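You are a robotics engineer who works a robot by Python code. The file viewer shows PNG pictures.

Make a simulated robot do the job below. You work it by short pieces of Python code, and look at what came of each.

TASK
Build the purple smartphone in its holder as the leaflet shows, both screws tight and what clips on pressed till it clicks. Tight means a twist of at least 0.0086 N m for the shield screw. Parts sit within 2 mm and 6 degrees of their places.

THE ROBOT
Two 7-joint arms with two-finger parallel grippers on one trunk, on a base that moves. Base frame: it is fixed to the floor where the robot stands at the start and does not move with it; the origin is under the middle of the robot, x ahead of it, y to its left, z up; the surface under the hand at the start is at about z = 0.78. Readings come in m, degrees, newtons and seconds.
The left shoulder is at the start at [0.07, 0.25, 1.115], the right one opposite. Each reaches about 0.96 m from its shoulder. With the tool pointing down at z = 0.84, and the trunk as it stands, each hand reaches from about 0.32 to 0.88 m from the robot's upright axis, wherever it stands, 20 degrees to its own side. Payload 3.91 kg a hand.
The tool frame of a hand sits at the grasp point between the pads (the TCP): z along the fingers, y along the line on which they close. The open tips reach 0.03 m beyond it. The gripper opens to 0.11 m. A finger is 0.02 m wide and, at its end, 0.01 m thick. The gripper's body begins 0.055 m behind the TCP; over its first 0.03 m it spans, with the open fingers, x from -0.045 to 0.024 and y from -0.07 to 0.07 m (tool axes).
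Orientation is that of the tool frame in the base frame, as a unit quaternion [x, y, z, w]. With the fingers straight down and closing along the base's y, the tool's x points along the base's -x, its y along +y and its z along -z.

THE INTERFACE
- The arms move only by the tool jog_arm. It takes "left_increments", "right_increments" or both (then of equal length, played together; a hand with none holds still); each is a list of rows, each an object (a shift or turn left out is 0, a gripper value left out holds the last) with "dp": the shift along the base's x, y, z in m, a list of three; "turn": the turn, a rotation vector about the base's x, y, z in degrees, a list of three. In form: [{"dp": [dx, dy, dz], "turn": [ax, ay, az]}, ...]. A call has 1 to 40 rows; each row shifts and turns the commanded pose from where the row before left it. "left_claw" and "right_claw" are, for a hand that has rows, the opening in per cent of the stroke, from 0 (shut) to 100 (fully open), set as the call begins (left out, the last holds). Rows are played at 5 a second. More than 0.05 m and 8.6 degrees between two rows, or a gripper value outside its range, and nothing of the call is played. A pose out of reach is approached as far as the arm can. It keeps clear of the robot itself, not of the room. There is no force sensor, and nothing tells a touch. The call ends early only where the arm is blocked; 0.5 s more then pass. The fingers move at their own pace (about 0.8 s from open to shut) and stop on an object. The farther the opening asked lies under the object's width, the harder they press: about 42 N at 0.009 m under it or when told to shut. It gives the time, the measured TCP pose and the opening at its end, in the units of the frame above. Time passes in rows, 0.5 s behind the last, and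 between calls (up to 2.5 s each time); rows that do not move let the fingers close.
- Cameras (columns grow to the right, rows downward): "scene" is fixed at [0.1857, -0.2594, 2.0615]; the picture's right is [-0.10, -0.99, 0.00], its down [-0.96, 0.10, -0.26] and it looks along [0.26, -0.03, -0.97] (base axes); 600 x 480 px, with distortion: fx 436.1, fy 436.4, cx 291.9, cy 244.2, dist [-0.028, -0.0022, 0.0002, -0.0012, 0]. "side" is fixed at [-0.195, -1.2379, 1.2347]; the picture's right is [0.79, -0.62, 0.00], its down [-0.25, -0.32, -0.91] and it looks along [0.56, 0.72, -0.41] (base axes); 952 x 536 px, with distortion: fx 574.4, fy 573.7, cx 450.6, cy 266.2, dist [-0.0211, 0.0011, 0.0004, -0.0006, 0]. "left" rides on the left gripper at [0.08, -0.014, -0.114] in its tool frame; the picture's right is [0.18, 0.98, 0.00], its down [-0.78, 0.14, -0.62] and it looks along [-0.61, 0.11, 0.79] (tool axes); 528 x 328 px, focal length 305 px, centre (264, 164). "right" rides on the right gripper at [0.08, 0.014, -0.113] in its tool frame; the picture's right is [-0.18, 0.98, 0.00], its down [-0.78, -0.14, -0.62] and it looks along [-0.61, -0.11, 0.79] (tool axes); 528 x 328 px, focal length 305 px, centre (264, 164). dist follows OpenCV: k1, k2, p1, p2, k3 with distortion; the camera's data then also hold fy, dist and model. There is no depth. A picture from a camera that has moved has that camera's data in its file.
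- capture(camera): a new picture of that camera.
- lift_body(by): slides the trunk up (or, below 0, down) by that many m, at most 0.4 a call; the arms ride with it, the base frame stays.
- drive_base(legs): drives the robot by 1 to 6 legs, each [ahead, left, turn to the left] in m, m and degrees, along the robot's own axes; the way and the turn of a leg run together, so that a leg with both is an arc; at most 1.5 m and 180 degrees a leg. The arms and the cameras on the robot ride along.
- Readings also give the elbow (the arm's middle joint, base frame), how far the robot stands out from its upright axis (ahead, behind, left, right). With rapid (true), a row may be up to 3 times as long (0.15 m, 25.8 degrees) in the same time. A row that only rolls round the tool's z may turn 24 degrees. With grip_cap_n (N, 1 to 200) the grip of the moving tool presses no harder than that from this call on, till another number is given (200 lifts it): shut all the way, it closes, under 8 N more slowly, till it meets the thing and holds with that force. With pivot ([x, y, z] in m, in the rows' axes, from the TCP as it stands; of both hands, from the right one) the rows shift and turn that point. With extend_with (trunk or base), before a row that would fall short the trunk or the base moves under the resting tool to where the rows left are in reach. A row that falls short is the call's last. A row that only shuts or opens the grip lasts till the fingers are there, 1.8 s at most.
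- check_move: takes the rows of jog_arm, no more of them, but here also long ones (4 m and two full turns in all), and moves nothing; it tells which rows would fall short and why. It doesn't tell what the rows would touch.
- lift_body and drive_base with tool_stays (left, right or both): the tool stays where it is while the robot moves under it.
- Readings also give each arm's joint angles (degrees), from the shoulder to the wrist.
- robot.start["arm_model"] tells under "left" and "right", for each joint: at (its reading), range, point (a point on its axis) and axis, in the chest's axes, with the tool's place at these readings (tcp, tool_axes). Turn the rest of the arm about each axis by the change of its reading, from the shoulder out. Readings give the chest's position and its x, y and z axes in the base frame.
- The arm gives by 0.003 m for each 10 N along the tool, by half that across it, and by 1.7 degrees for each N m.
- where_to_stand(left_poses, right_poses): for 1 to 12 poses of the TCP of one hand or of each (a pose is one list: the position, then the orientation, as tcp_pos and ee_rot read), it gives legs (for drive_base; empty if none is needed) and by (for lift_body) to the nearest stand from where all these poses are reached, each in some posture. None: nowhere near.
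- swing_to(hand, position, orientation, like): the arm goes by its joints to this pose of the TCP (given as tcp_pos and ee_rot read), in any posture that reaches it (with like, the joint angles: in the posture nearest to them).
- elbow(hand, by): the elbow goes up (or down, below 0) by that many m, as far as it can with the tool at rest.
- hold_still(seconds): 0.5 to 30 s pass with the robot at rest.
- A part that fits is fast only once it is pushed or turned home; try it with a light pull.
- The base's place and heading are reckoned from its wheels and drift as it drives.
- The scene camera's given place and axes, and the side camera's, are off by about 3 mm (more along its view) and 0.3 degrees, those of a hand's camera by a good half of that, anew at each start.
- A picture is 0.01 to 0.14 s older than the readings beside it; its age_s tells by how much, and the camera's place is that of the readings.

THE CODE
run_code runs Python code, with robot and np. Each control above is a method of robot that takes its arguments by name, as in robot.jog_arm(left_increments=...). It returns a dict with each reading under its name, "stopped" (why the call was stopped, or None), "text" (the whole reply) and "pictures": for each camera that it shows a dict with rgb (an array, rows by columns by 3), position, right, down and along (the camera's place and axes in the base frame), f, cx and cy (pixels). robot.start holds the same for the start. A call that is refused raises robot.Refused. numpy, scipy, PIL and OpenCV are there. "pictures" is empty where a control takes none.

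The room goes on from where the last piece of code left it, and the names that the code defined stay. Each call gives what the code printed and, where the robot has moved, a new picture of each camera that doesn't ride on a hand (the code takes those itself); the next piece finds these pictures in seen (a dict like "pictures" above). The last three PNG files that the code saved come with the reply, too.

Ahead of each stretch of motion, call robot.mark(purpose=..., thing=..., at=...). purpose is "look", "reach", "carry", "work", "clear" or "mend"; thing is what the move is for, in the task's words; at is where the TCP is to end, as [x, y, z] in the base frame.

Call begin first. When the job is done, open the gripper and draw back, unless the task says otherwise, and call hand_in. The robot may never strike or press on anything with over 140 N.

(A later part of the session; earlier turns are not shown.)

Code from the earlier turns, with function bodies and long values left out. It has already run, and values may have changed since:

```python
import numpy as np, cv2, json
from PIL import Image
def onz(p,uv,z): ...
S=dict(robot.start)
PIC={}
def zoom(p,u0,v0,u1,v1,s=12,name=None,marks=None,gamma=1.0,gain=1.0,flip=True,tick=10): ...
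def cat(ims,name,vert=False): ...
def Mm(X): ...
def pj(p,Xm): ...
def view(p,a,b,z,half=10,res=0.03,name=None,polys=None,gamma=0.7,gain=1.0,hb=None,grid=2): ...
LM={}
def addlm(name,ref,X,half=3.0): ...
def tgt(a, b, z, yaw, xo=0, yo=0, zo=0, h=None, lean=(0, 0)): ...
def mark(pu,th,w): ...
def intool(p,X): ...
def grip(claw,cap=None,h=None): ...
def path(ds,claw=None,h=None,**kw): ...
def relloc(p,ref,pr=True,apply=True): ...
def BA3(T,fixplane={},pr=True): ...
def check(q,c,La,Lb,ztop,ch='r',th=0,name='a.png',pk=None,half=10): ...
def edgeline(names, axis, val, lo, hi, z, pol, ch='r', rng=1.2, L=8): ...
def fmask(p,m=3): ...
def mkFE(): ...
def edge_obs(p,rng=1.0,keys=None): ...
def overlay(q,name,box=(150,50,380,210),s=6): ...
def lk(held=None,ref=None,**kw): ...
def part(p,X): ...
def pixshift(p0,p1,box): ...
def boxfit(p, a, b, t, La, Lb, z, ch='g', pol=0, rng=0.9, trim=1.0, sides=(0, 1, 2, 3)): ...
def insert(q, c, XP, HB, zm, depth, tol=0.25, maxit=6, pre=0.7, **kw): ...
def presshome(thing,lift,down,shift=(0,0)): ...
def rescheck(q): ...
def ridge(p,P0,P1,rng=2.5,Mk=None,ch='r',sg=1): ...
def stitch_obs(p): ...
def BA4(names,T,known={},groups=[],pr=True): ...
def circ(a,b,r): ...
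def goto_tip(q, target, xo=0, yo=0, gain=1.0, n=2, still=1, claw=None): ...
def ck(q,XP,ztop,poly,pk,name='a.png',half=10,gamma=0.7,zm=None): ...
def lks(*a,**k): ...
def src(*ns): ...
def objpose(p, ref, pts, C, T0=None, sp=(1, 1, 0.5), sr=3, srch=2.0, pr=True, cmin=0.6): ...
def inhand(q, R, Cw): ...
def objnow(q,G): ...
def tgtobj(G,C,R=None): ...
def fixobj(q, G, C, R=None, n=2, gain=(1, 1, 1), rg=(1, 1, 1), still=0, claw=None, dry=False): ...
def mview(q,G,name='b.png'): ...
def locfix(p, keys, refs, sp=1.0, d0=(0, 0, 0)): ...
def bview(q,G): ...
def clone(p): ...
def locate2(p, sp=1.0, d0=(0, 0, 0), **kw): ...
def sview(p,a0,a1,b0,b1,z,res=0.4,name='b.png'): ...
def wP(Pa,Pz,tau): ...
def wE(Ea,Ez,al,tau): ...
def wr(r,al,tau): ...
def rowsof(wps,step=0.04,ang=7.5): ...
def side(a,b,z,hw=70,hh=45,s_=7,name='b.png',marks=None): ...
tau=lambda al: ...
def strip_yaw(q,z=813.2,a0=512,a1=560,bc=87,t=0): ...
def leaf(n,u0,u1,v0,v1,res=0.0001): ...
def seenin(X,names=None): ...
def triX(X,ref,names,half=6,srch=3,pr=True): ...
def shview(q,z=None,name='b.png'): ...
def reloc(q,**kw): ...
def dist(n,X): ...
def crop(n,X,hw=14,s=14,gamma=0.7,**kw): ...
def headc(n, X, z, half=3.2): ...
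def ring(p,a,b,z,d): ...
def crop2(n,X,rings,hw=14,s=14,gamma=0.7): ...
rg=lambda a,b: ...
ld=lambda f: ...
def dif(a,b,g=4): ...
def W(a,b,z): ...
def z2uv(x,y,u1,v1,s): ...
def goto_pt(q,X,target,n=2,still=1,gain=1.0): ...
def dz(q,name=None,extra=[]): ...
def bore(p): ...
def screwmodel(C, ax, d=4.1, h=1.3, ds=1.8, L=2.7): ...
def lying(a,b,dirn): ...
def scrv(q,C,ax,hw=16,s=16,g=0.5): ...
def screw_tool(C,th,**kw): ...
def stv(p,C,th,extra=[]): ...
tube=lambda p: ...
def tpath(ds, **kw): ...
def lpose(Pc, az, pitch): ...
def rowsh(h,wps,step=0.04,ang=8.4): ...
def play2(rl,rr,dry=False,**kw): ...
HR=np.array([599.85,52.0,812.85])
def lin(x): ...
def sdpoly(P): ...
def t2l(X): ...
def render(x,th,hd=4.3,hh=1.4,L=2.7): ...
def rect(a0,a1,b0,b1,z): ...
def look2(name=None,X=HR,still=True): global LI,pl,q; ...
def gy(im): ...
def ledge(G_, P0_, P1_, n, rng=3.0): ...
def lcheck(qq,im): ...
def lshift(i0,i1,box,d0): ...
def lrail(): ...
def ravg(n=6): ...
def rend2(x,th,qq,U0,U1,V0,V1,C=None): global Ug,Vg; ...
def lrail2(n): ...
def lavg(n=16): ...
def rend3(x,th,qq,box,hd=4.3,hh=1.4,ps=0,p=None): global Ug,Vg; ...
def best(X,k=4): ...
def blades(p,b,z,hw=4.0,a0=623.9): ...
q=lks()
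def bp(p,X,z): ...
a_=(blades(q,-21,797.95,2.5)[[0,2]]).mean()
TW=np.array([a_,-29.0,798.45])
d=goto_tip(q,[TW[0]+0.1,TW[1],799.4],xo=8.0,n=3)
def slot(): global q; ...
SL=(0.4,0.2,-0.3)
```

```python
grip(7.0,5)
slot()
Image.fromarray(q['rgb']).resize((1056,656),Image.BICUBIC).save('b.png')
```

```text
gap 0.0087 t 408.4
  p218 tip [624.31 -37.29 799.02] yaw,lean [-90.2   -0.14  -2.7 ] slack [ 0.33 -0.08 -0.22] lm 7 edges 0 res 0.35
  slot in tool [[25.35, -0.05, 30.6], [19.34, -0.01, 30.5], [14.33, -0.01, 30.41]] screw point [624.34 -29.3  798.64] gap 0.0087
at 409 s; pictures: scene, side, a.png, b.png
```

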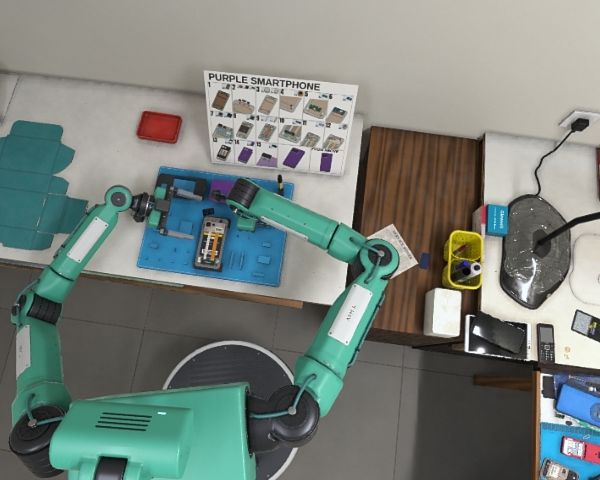

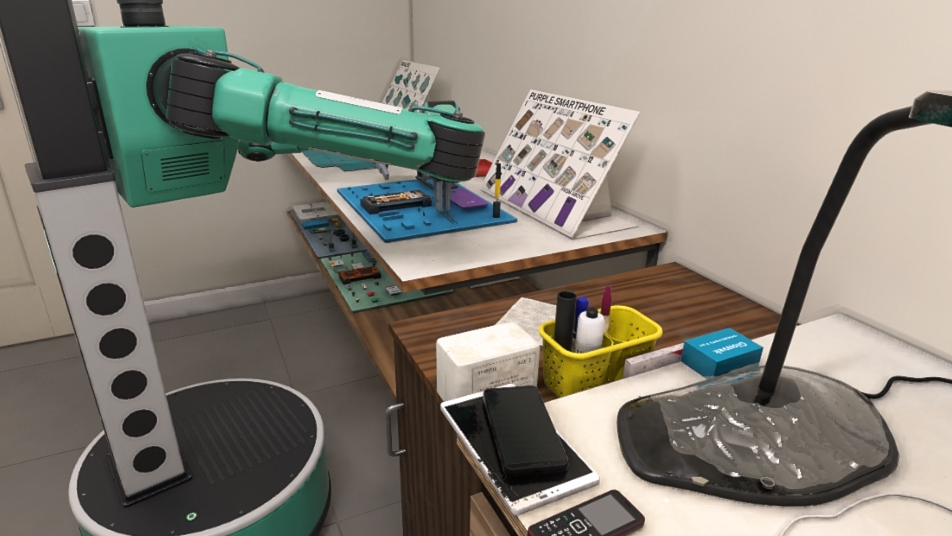

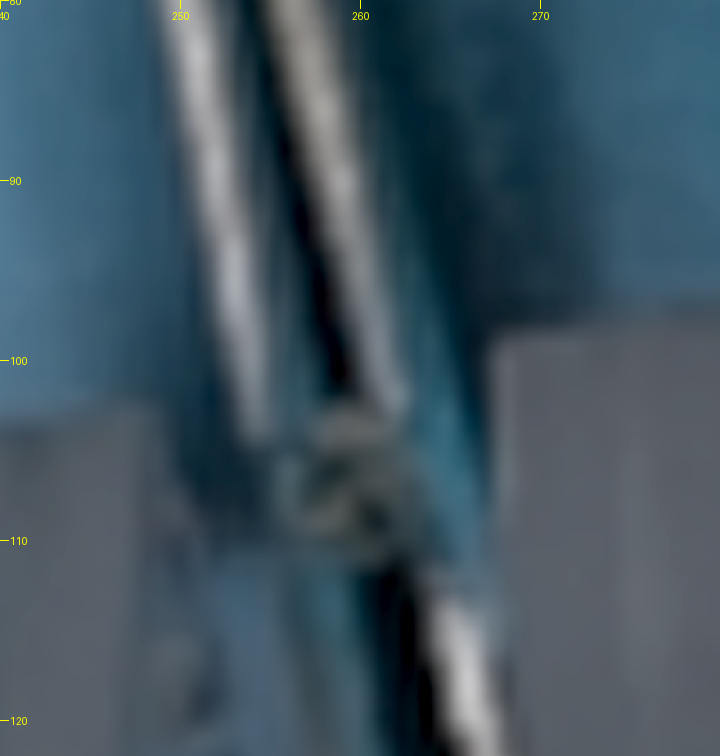

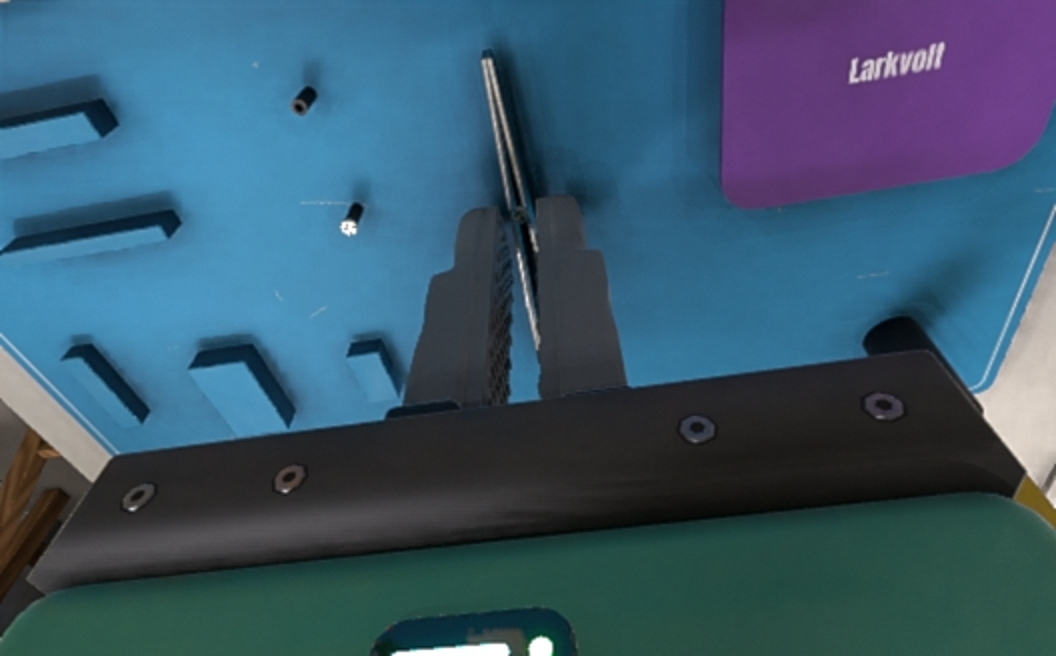

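```python
im=ravg(24)
C=np.array([6.9,0.0,29.6])
cat([zoom(im,248,96,272,118,s=21,flip=False,gamma=1.0,gain=2.4),zoom(im,248,96,272,118,s=21,flip=False,gamma=1.0,gain=2.4,marks=screw_tool(C,92))],'a.png')
pB=pj(q,[579.0,-26.5,799.5]); u,v=pB.round().astype(int); zoom(im,u-12,v-11,u+12,v+11,s=21,flip=False,name='b.png')
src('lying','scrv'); print(S['right_finger_gap'])
```

```text
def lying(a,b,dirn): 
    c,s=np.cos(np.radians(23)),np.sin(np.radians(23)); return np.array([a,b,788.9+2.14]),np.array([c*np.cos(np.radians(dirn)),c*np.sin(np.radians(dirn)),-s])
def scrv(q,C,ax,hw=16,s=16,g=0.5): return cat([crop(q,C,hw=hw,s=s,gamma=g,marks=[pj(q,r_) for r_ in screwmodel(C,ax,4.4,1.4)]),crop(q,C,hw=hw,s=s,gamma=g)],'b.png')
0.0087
at 409 s; pictures: a.png, b.png
```

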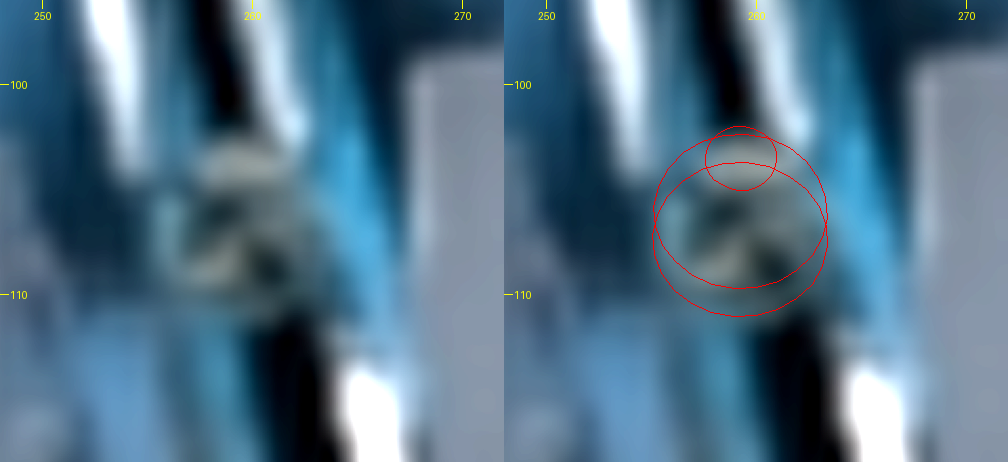

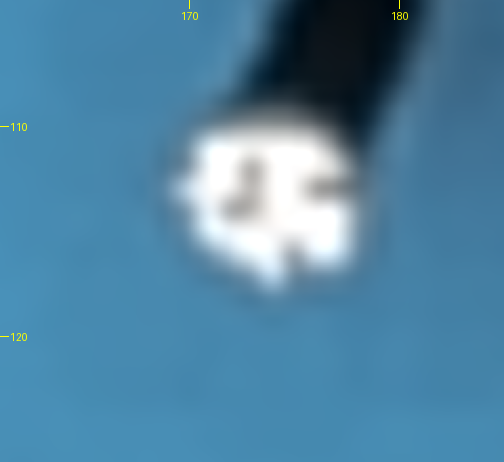

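```python
grip(3.5,2)
slot()
print([blades(q,b,np.interp(-b,[-7,35],[796,798.7]),2.0,a0=TW[0]).round(2) for b in (-12,-22)])
im=ravg(12); cat([zoom(im,248,96,272,118,s=21,flip=False,gamma=1.0,gain=2.4),zoom(im,248,96,272,118,s=21,flip=False,gamma=1.0,gain=2.4,marks=screw_tool(C,92))],'b.png')
```

```text
gap 0.0039 t 410.0
  p219 tip [624.29 -37.01 799.26] yaw,lean [-90.24  -0.07  -2.81] slack [0.31 0.2  0.02] lm 7 edges 0 res 0.36
  slot in tool [[25.08, -0.25, 30.81], [19.07, -0.25, 30.72], [14.06, -0.29, 30.64]] screw point [624.33 -29.02 798.86] gap 0.0039
[array([622.85,   1.14, 625.44,   1.14]), array([622.38,   1.3 , 625.76,   1.14])]
at 411 s; pictures: scene, side, a.png, b.png
```

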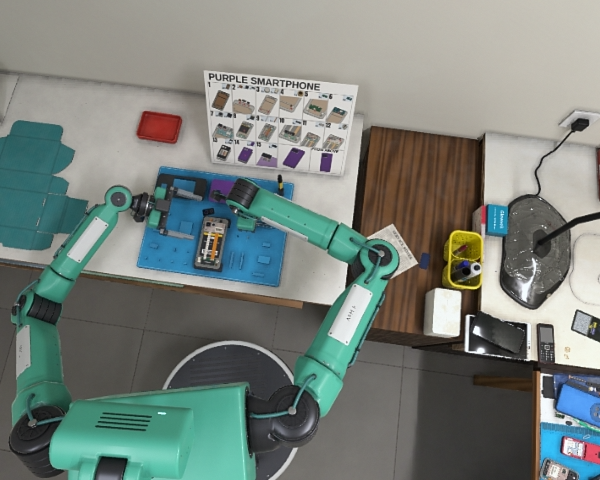

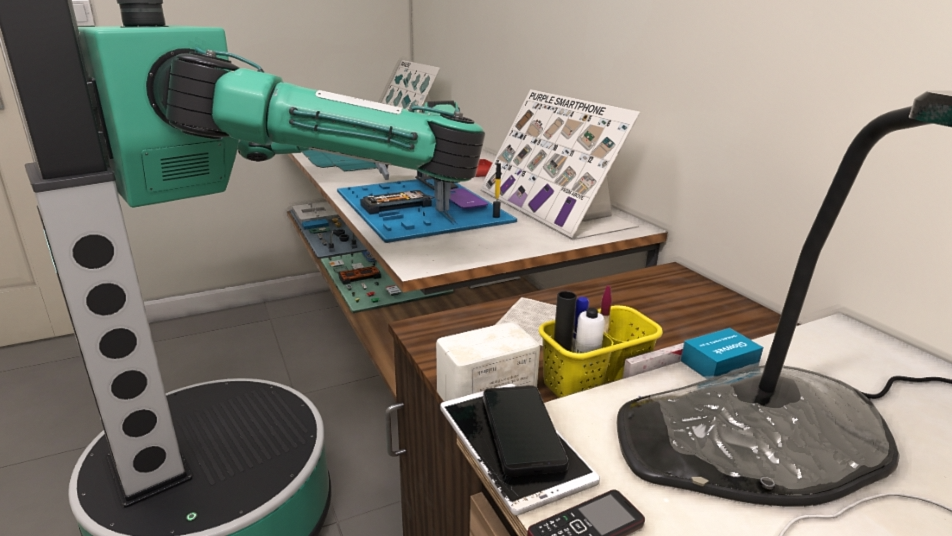

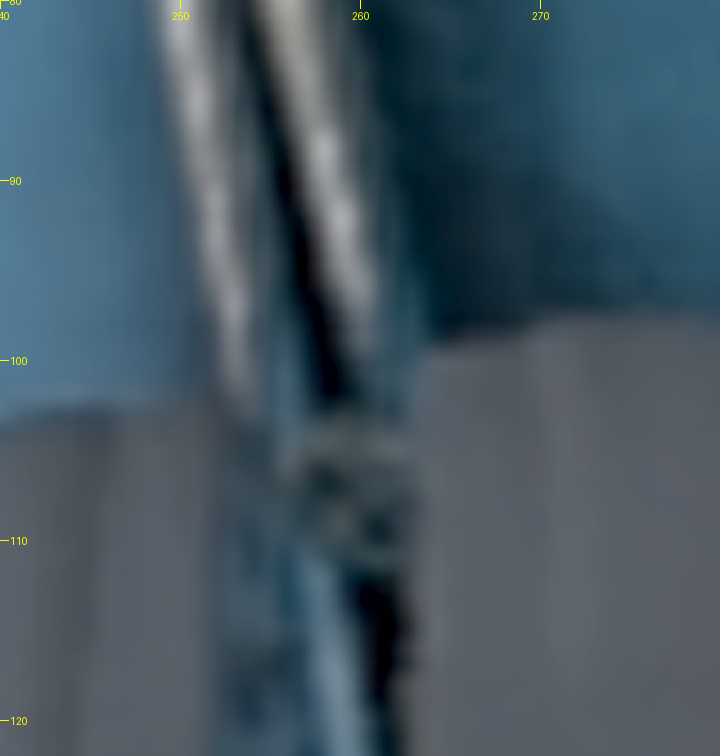

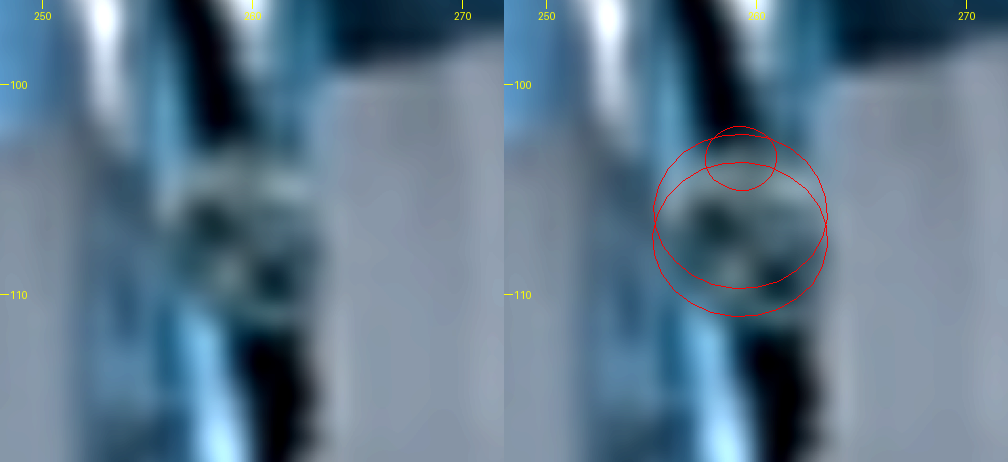

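```python
w=tgt(HR[0],HR[1]-0.6,816.0,-86,xo=6.7)
mark('carry','screw',w)
tpath([(0,0,1.5),(0,0,2),(0,0,2.5),(0,0,0)])
slot()
print([blades(q,b,np.interp(-b,[-7,35],[796,798.7]),2.0,a0=TW[0]).round(2) for b in (-12,-22)])
im=ravg(12); cat([zoom(im,248,96,272,118,s=21,flip=False,gamma=1.0,gain=2.4),zoom(im,248,96,272,118,s=21,flip=False,gamma=1.0,gain=2.4,marks=screw_tool(C,92))],'b.png')
```

```text
p220 tip [624.19 -37.36 805.04] yaw,lean [-90.24  -0.07  -2.67] slack [ 0.2  -0.14 -0.2 ] lm 7 edges 0 res 0.28
  slot in tool [[25.7, -0.11, 36.62], [19.68, -0.12, 36.52], [14.67, -0.16, 36.43]] screw point [624.22 -29.37 804.66] gap 0.0039
[array([622.87,   1.26, 625.48,   1.22]), array([622.42,   1.38, 625.79,   1.24])]
at 412 s; pictures: scene, side, a.png, b.png
```

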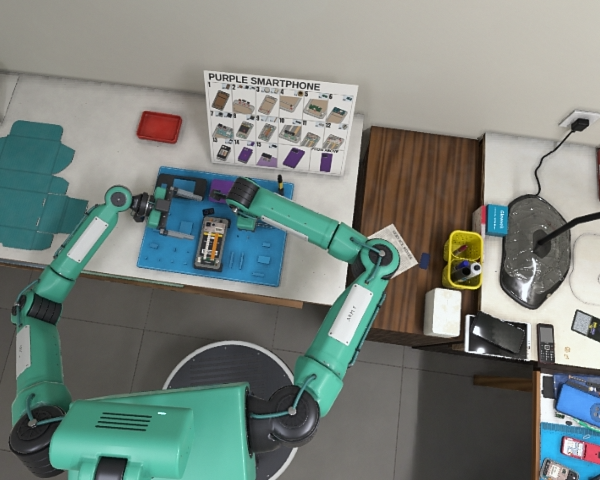

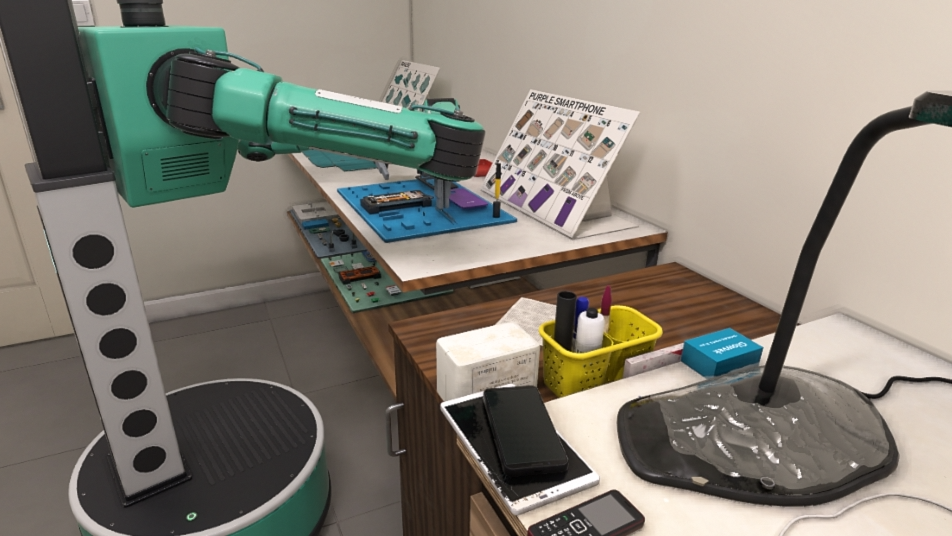

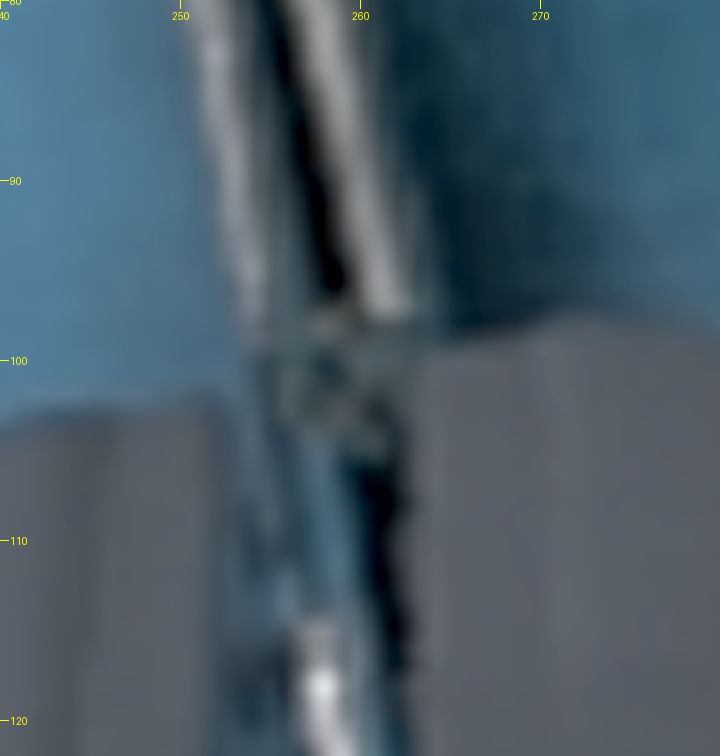

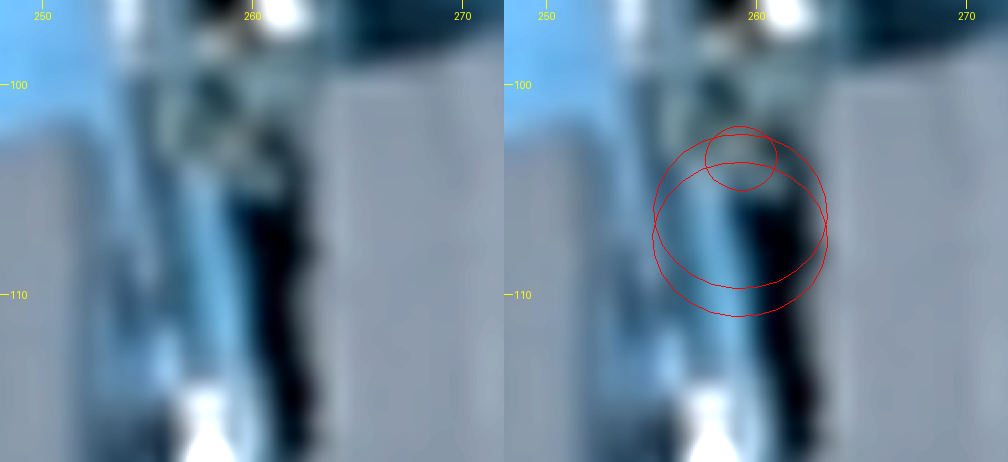

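```python
SA2=Mm(onz(q,np.array([258.9,101.2]),799.5/1000)); print(SA2, Mm(onz(PIC['p219'],np.array([259.4,107.3]),0.7995)), Mm(onz(PIC['p218'],np.array([259.4,106.9]),0.7995)))
w=tgt(SA2[0],SA2[1],798.6,-90,xo=6.8,lean=(0,-2)); mark('mend','screw',w)
d=np.array([SA2[0],SA2[1],798.65])-part(q,[6.8,0,30]); print(d)
path([(0,0,0),tuple(d*[0.5,0.5,0.4]),tuple(d*[0.5,0.5,0.35]),tuple(d*[0,0,0.25]),(0,0,0)],claw=7.0,grip_cap_n=30)
slot()
im=ravg(12); cat([zoom(im,248,96,272,118,s=21,flip=False,gamma=1.0,gain=2.4),zoom(im,248,96,272,118,s=21,flip=False,gamma=1.0,gain=2.4,marks=screw_tool(C,92))],'b.png')
```

```text
[624.032  -30.2921 799.5   ] [624.3592 -30.3173 799.5   ] [624.4479 -30.2413 799.5   ]
[-0.1866  0.2753 -6.0687]
  p221 tip [623.9  -36.04 798.97] yaw,lean [-90.24  -0.11  -2.83] slack [ 0.1   0.9  -0.21] lm 7 edges 0 res 0.29
  slot in tool [[24.1, 0.15, 30.55], [18.09, 0.16, 30.46], [13.08, 0.12, 30.39]] screw point [623.93 -28.05 798.57] gap 0.0082
at 414 s; pictures: scene, side, a.png, b.png
```

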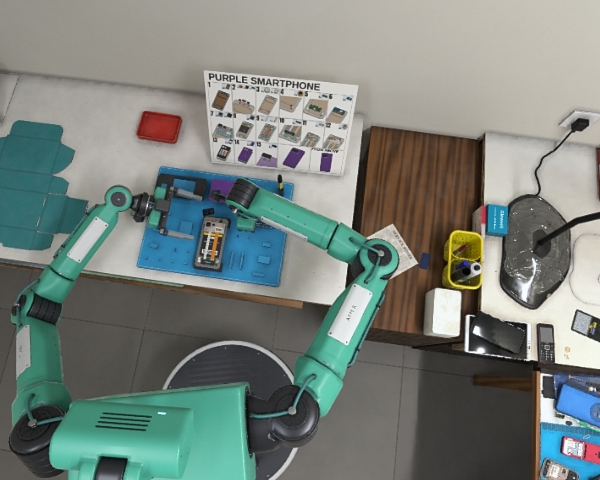

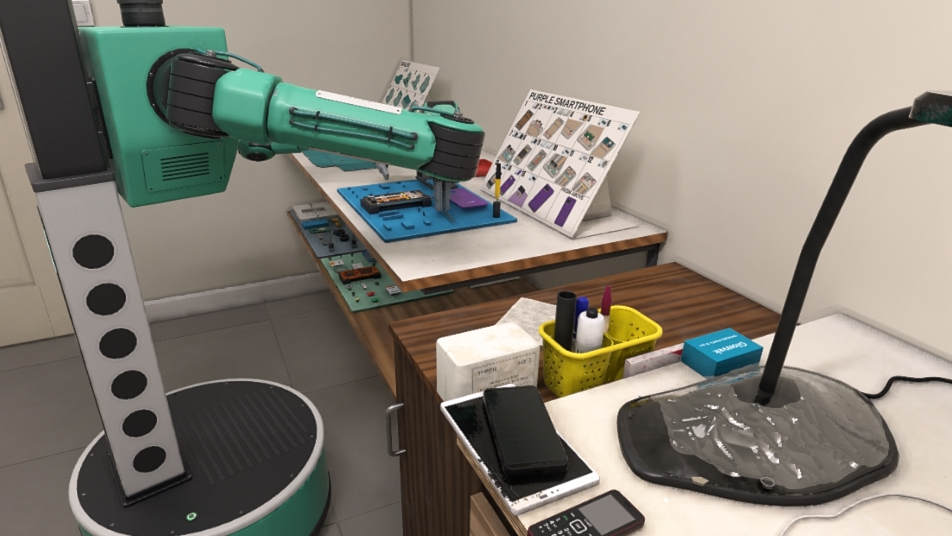

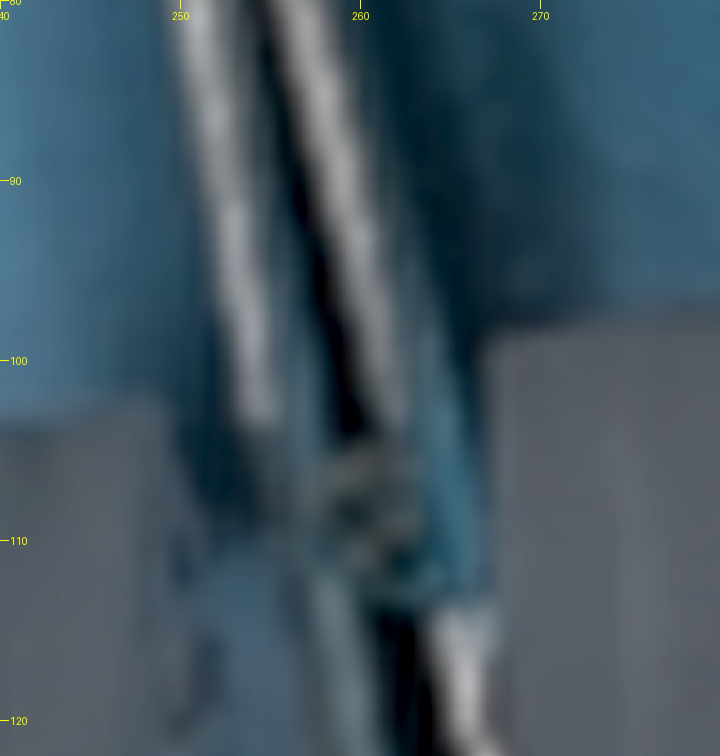

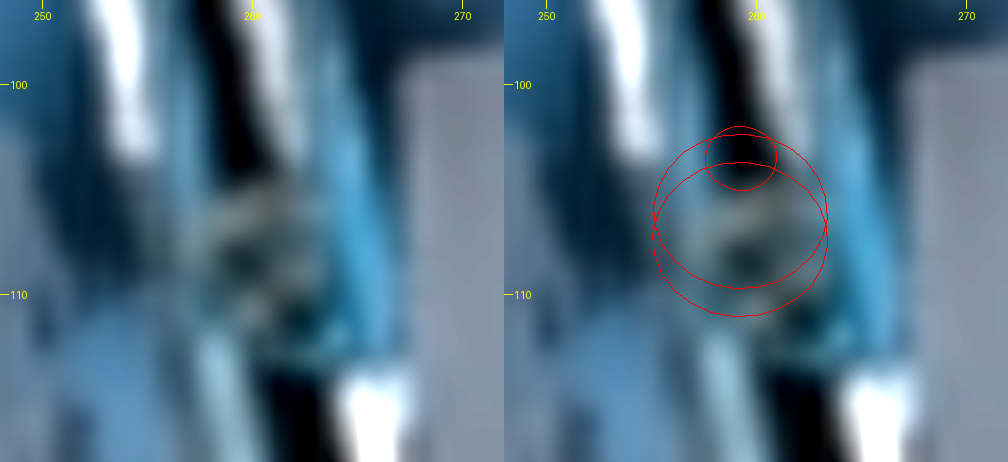

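```python
grip(2.9,2)
slot()
print([blades(q,b,np.interp(-b,[-7,35],[796,798.7]),2.0,a0=TW[0]).round(2) for b in (-12,-22)])
C=np.array([5.6,0,29.6])
im=ravg(12); cat([zoom(im,248,96,272,118,s=21,flip=False,gamma=1.0,gain=2.4),zoom(im,248,96,272,118,s=21,flip=False,gamma=1.0,gain=2.4,marks=screw_tool(C,92))],'b.png')
```

```text
gap 0.003 t 414.4
  p222 tip [623.92 -36.21 799.1 ] yaw,lean [-90.22  -0.16  -2.75] slack [ 0.12  0.73 -0.07] lm 7 edges 0 res 0.29
  slot in tool [[24.27, 0.0, 30.72], [18.26, -0.05, 30.62], [13.25, -0.13, 30.54]] screw point [623.95 -28.22 798.72] gap 0.003
[array([622.71,   1.22, 625.3 ,   1.18]), array([622.16,   1.18, 625.53,   1.18])]
at 415 s; pictures: scene, side, a.png, b.png
```

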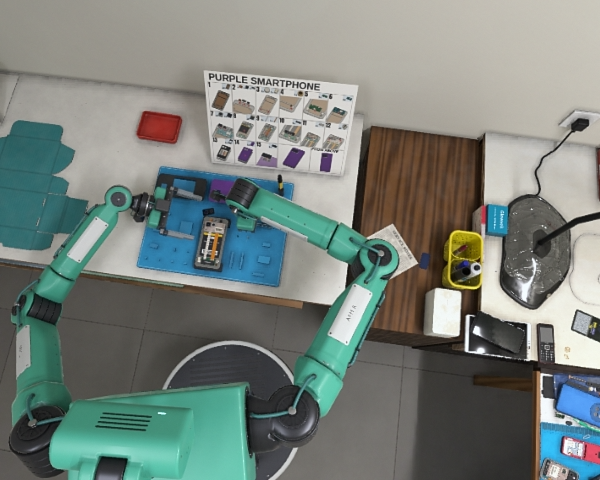

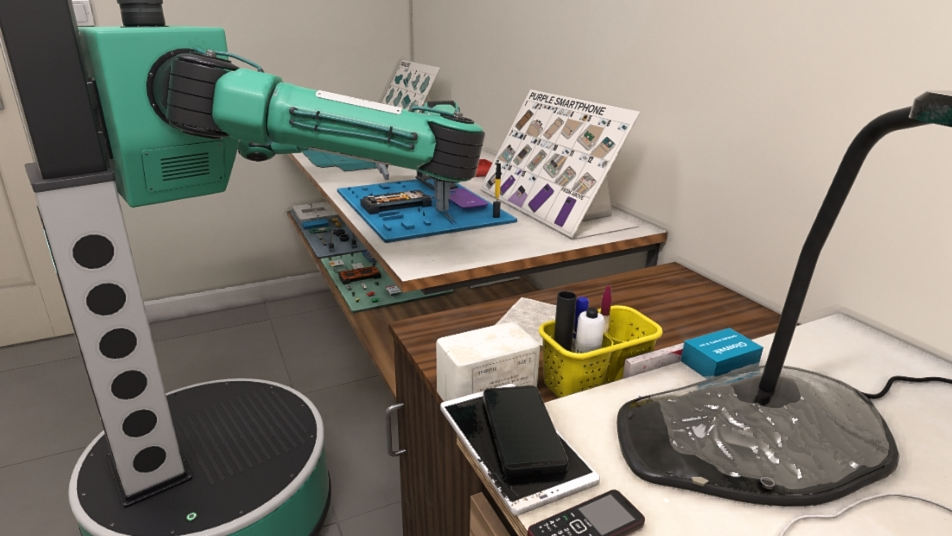

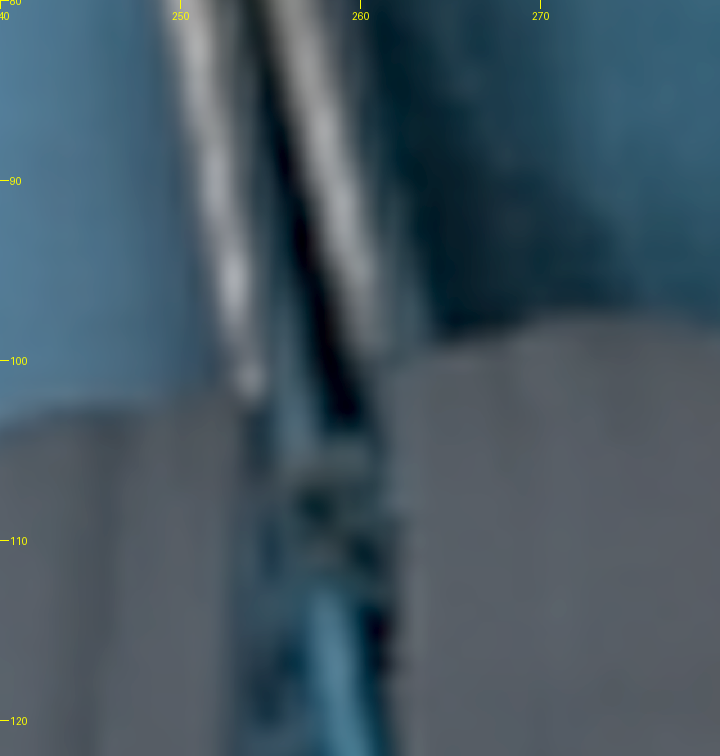

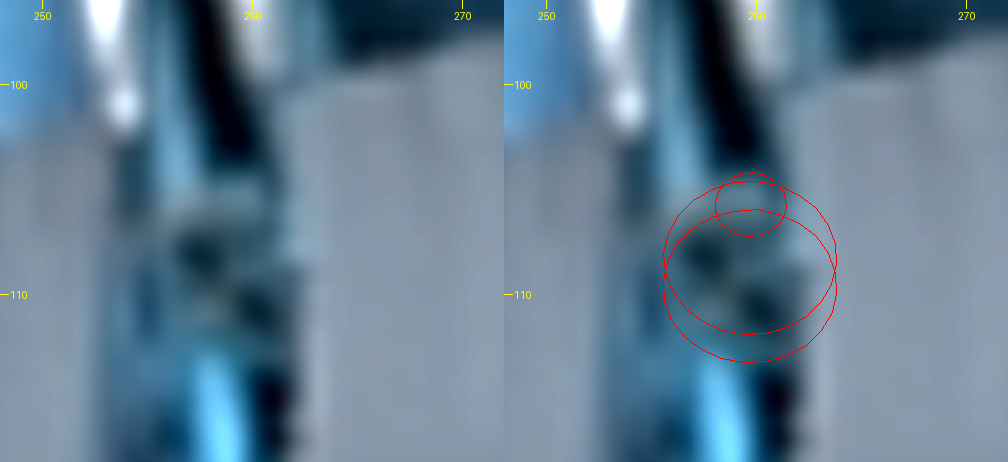

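```python
tpath([(0,0,1.0),(0,0,1.5),(0,0,1.5),(0,0,0)])
slot()
print([blades(q,b,np.interp(-b,[-7,35],[796,798.7]),2.0,a0=TW[0]).round(2) for b in (-12,-22)])
im=ravg(12); cat([zoom(im,248,96,272,118,s=21,flip=False,gamma=1.0,gain=2.4),zoom(im,248,96,272,118,s=21,flip=False,gamma=1.0,gain=2.4,marks=screw_tool(C,92))],'b.png')
```

```text
p223 tip [623.8  -36.63 803.24] yaw,lean [-90.19  -0.07  -2.75] slack [-0.    0.31  0.07] lm 8 edges 0 res 0.5
  slot in tool [[24.89, 0.12, 34.83], [18.88, 0.07, 34.73], [13.87, 0.01, 34.65]] screw point [623.82 -28.64 802.86] gap 0.003
[array([622.69,   1.24, 625.3 ,   1.22]), array([622.17,   1.4 , 625.56,   1.24])]
at 416 s; pictures: scene, side, a.png, b.png
```

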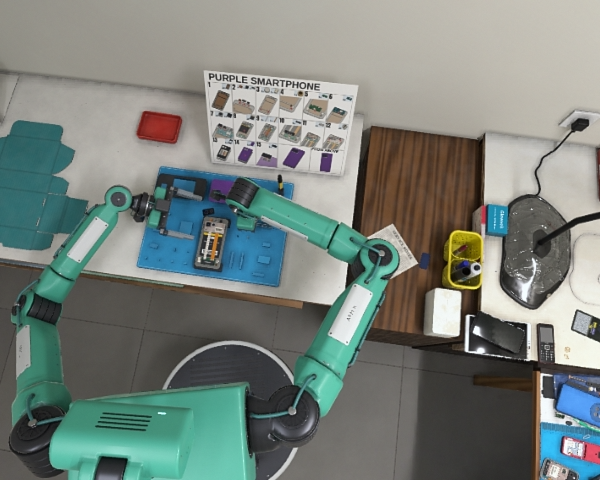

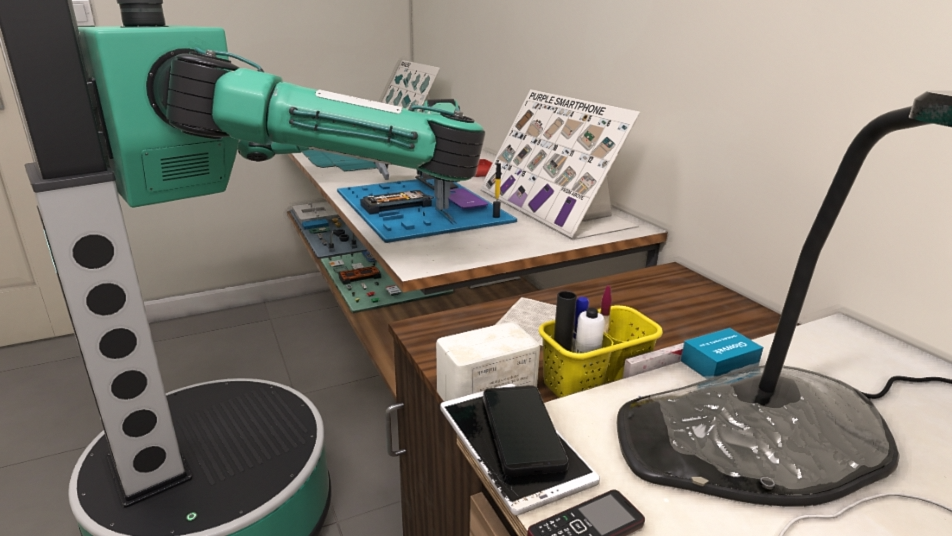

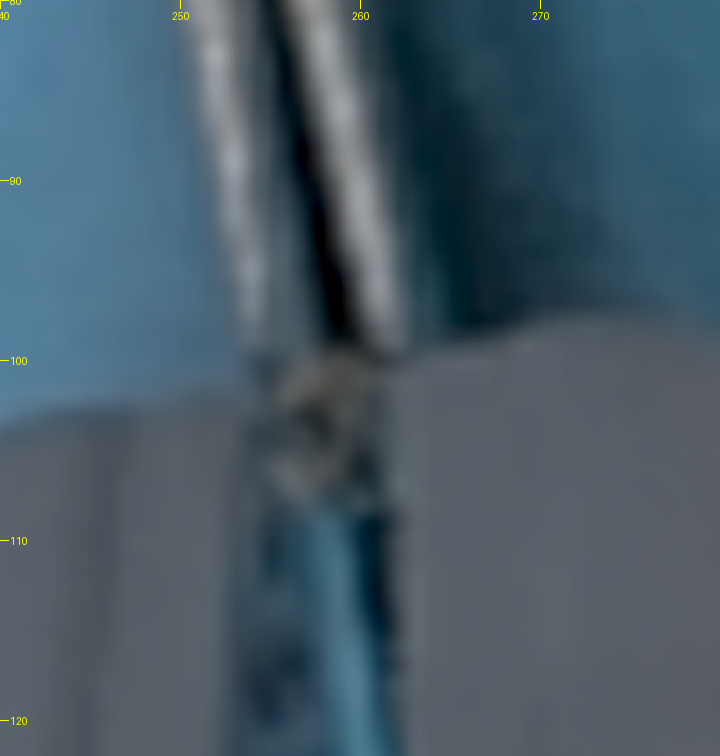

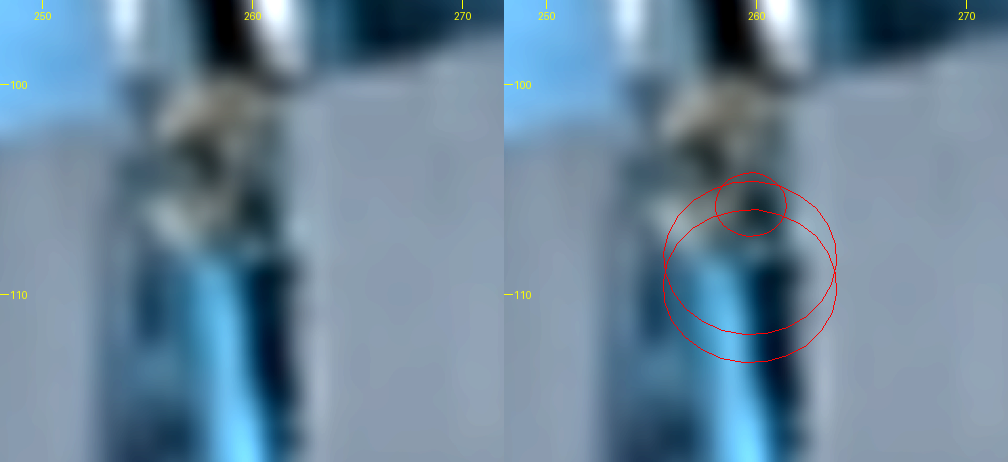

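```python
SA2=Mm(onz(q,np.array([258.2,104.0]),799.2/1000)); print(SA2)
d=np.array([SA2[0]+0.2,SA2[1]-0.5,797.85])-part(q,[6.8,0,30]); print(d)
path([(0,0,0),(0,0,0),tuple(d*[0.5,0.5,0.4]),tuple(d*[0.5,0.5,0.35]),tuple(d*[0,0,0.25]),(0,0,0)],claw=7.0,grip_cap_n=30)
slot()
print([blades(q,b,np.interp(-b,[-7,35],[796,798.7]),2.0,a0=TW[0]).round(2) for b in (-12,-22)])
C=np.array([6.8,0,29.0])
im=ravg(12); cat([zoom(im,248,96,272,118,s=21,flip=False,gamma=1.0,gain=2.4),zoom(im,248,96,272,118,s=21,flip=False,gamma=1.0,gain=2.4,marks=screw_tool(C,92))],'b.png')
```

```text
[623.1185 -30.3106 799.2   ]
[-0.5021 -0.9743 -5.0648]
  p224 tip [623.06 -37.26 798.09] yaw,lean [-90.26  -0.27  -3.08] slack [-0.24  0.65 -0.02] lm 7 edges 0 res 0.31
  slot in tool [[25.28, 0.84, 29.5], [19.26, 0.76, 29.44], [14.25, 0.69, 29.39]] screw point [623.09 -29.27 797.66] gap 0.008
[array([622.7 ,   1.2 , 625.3 ,   1.22]), array([622.15,   1.18, 625.52,   1.18])]
at 419 s; pictures: scene, side, a.png, b.png
```

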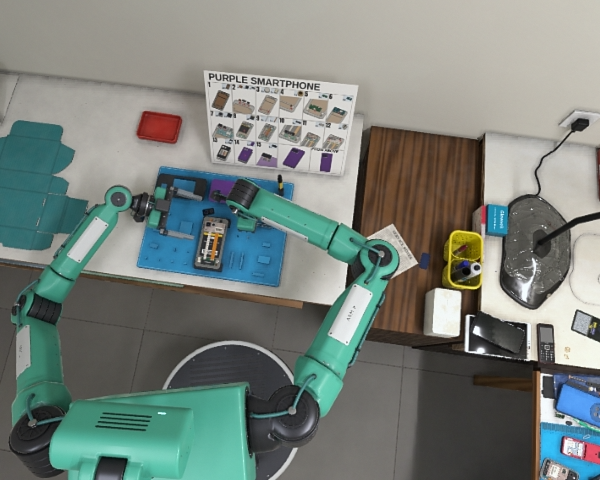

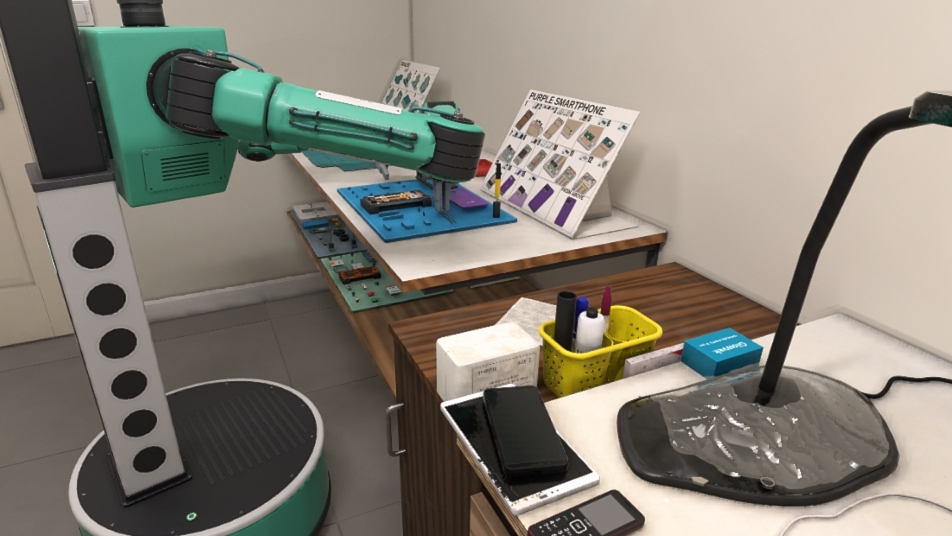

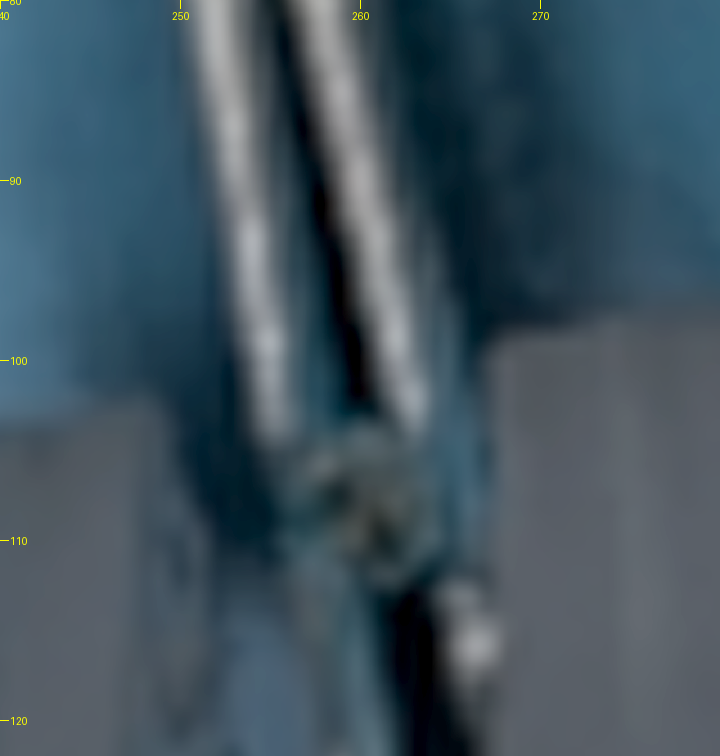

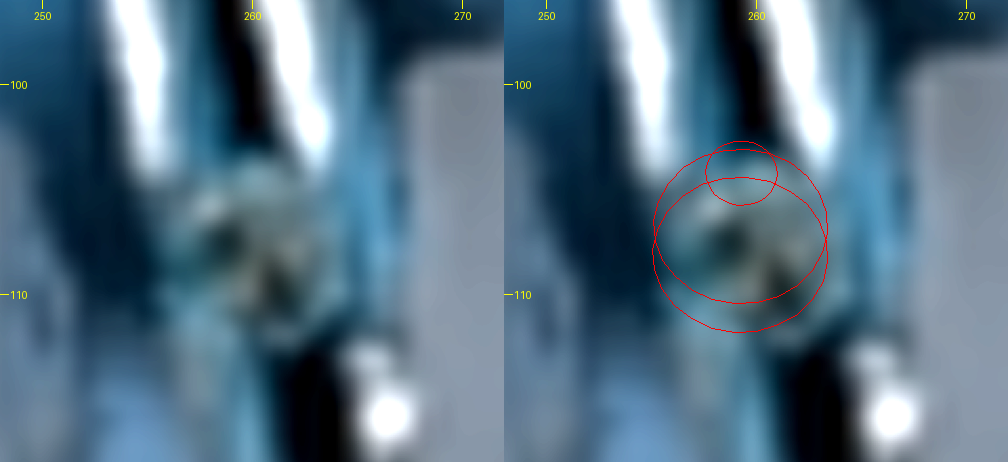

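```python
tpath([(0,0.45,0),(0,0,0)])
slot()
ok=abs(intool(q,[623.8,-23,798])[1])<0.45
if ok:
    grip(3.3,2)
    slot()
    print([blades(q,b,np.interp(-b,[-7,35],[796,798.7]),2.0,a0=TW[0]).round(2) for b in (-12,-22)])
im=ravg(12); cat([zoom(im,248,96,272,118,s=21,flip=False,gamma=1.0,gain=2.4),zoom(im,248,96,272,118,s=21,flip=False,gamma=1.0,gain=2.4,marks=screw_tool(C,92))],'b.png')
```

```text
p225 tip [623.08 -37.31 798.09] yaw,lean [-90.23  -0.22  -3.01] slack [-0.67  0.6  -0.02] lm 7 edges 0 res 0.33
  slot in tool [[25.32, 0.8, 29.53], [19.31, 0.73, 29.46], [14.3, 0.65, 29.4]] screw point [623.11 -29.32 797.67] gap 0.008
at 420 s; pictures: scene, side, a.png, b.png
```

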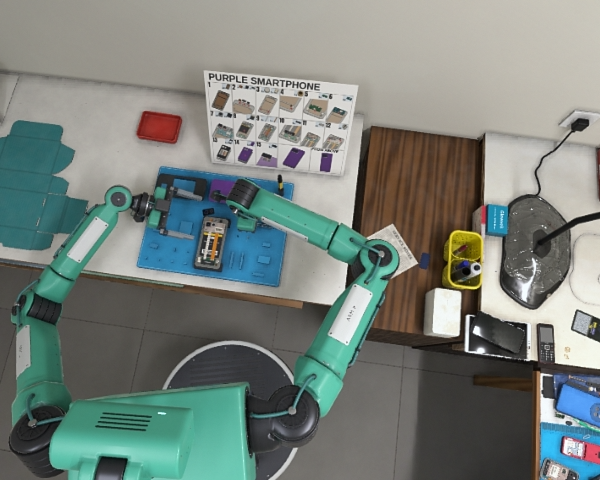

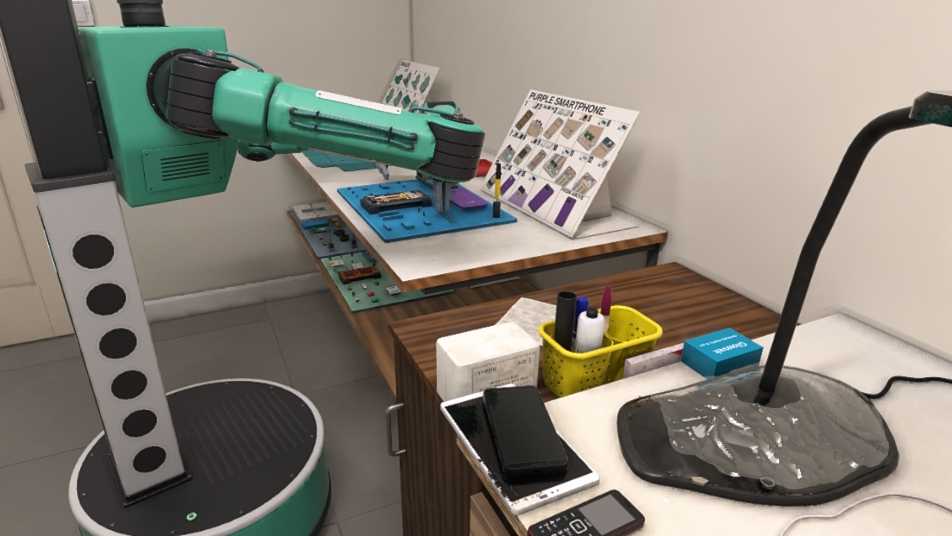

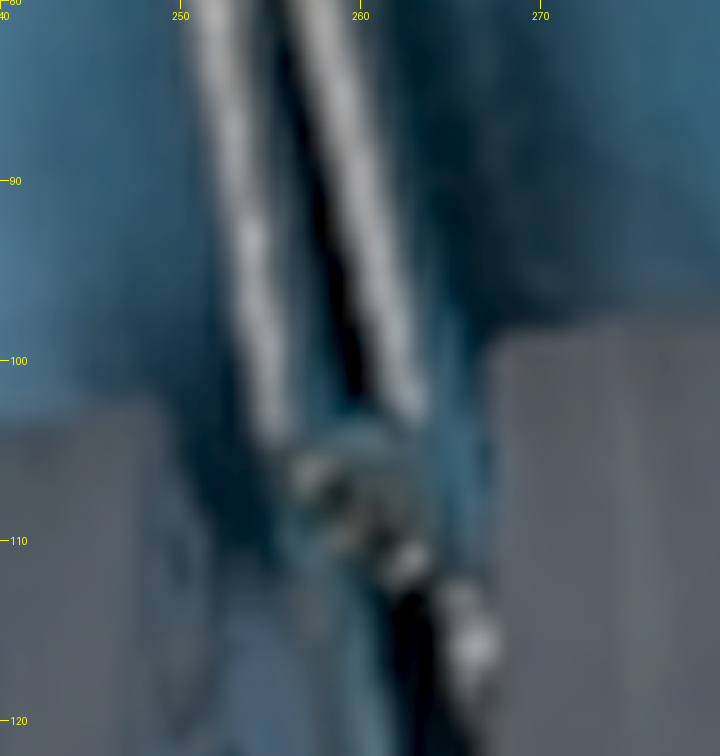

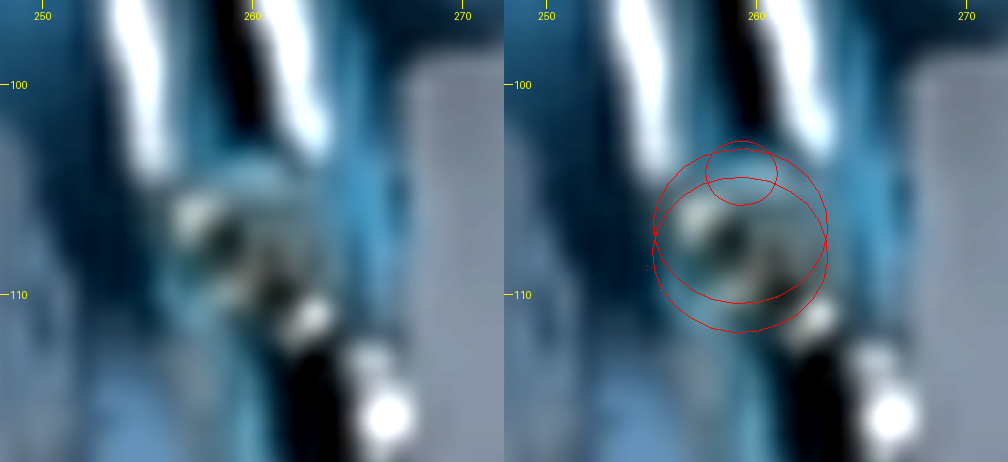

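```python
tpath([(0,0.35,0),(0,0,0)])
slot()
ok=abs(intool(q,[623.8,-23,798])[1]-0.1)<0.5
if ok:
    grip(3.3,2)
    slot()
    print([blades(q,b,np.interp(-b,[-7,35],[796,798.7]),2.0,a0=TW[0]).round(2) for b in (-12,-22)])
im=ravg(12); cat([zoom(im,248,96,272,118,s=21,flip=False,gamma=1.0,gain=2.4),zoom(im,248,96,272,118,s=21,flip=False,gamma=1.0,gain=2.4,marks=screw_tool(C,92))],'b.png')
```

```text
p226 tip [624.08 -37.27 797.96] yaw,lean [-90.21  -0.16  -2.71] slack [-0.02  0.65 -0.15] lm 7 edges 0 res 0.44
  slot in tool [[25.27, -0.17, 29.54], [19.26, -0.23, 29.44], [14.25, -0.31, 29.35]] screw point [624.11 -29.27 797.58] gap 0.008
 gap 0.0043 t 421.3
  p227 tip [624.07 -37.15 799.06] yaw,lean [-90.27  -0.01  -2.59] slack [-0.03  0.77  0.96] lm 7 edges 0 res 0.44
  slot in tool [[25.2, -0.45, 30.7], [19.19, -0.55, 30.59], [14.18, -0.65, 30.49]] screw point [624.11 -29.16 798.7 ] gap 0.0043
[array([622.44,   1.18, 625.03,   1.14]), array([621.85,   1.18, 625.17,   1.12])]
at 422 s; pictures: scene, side, a.png, b.png
```

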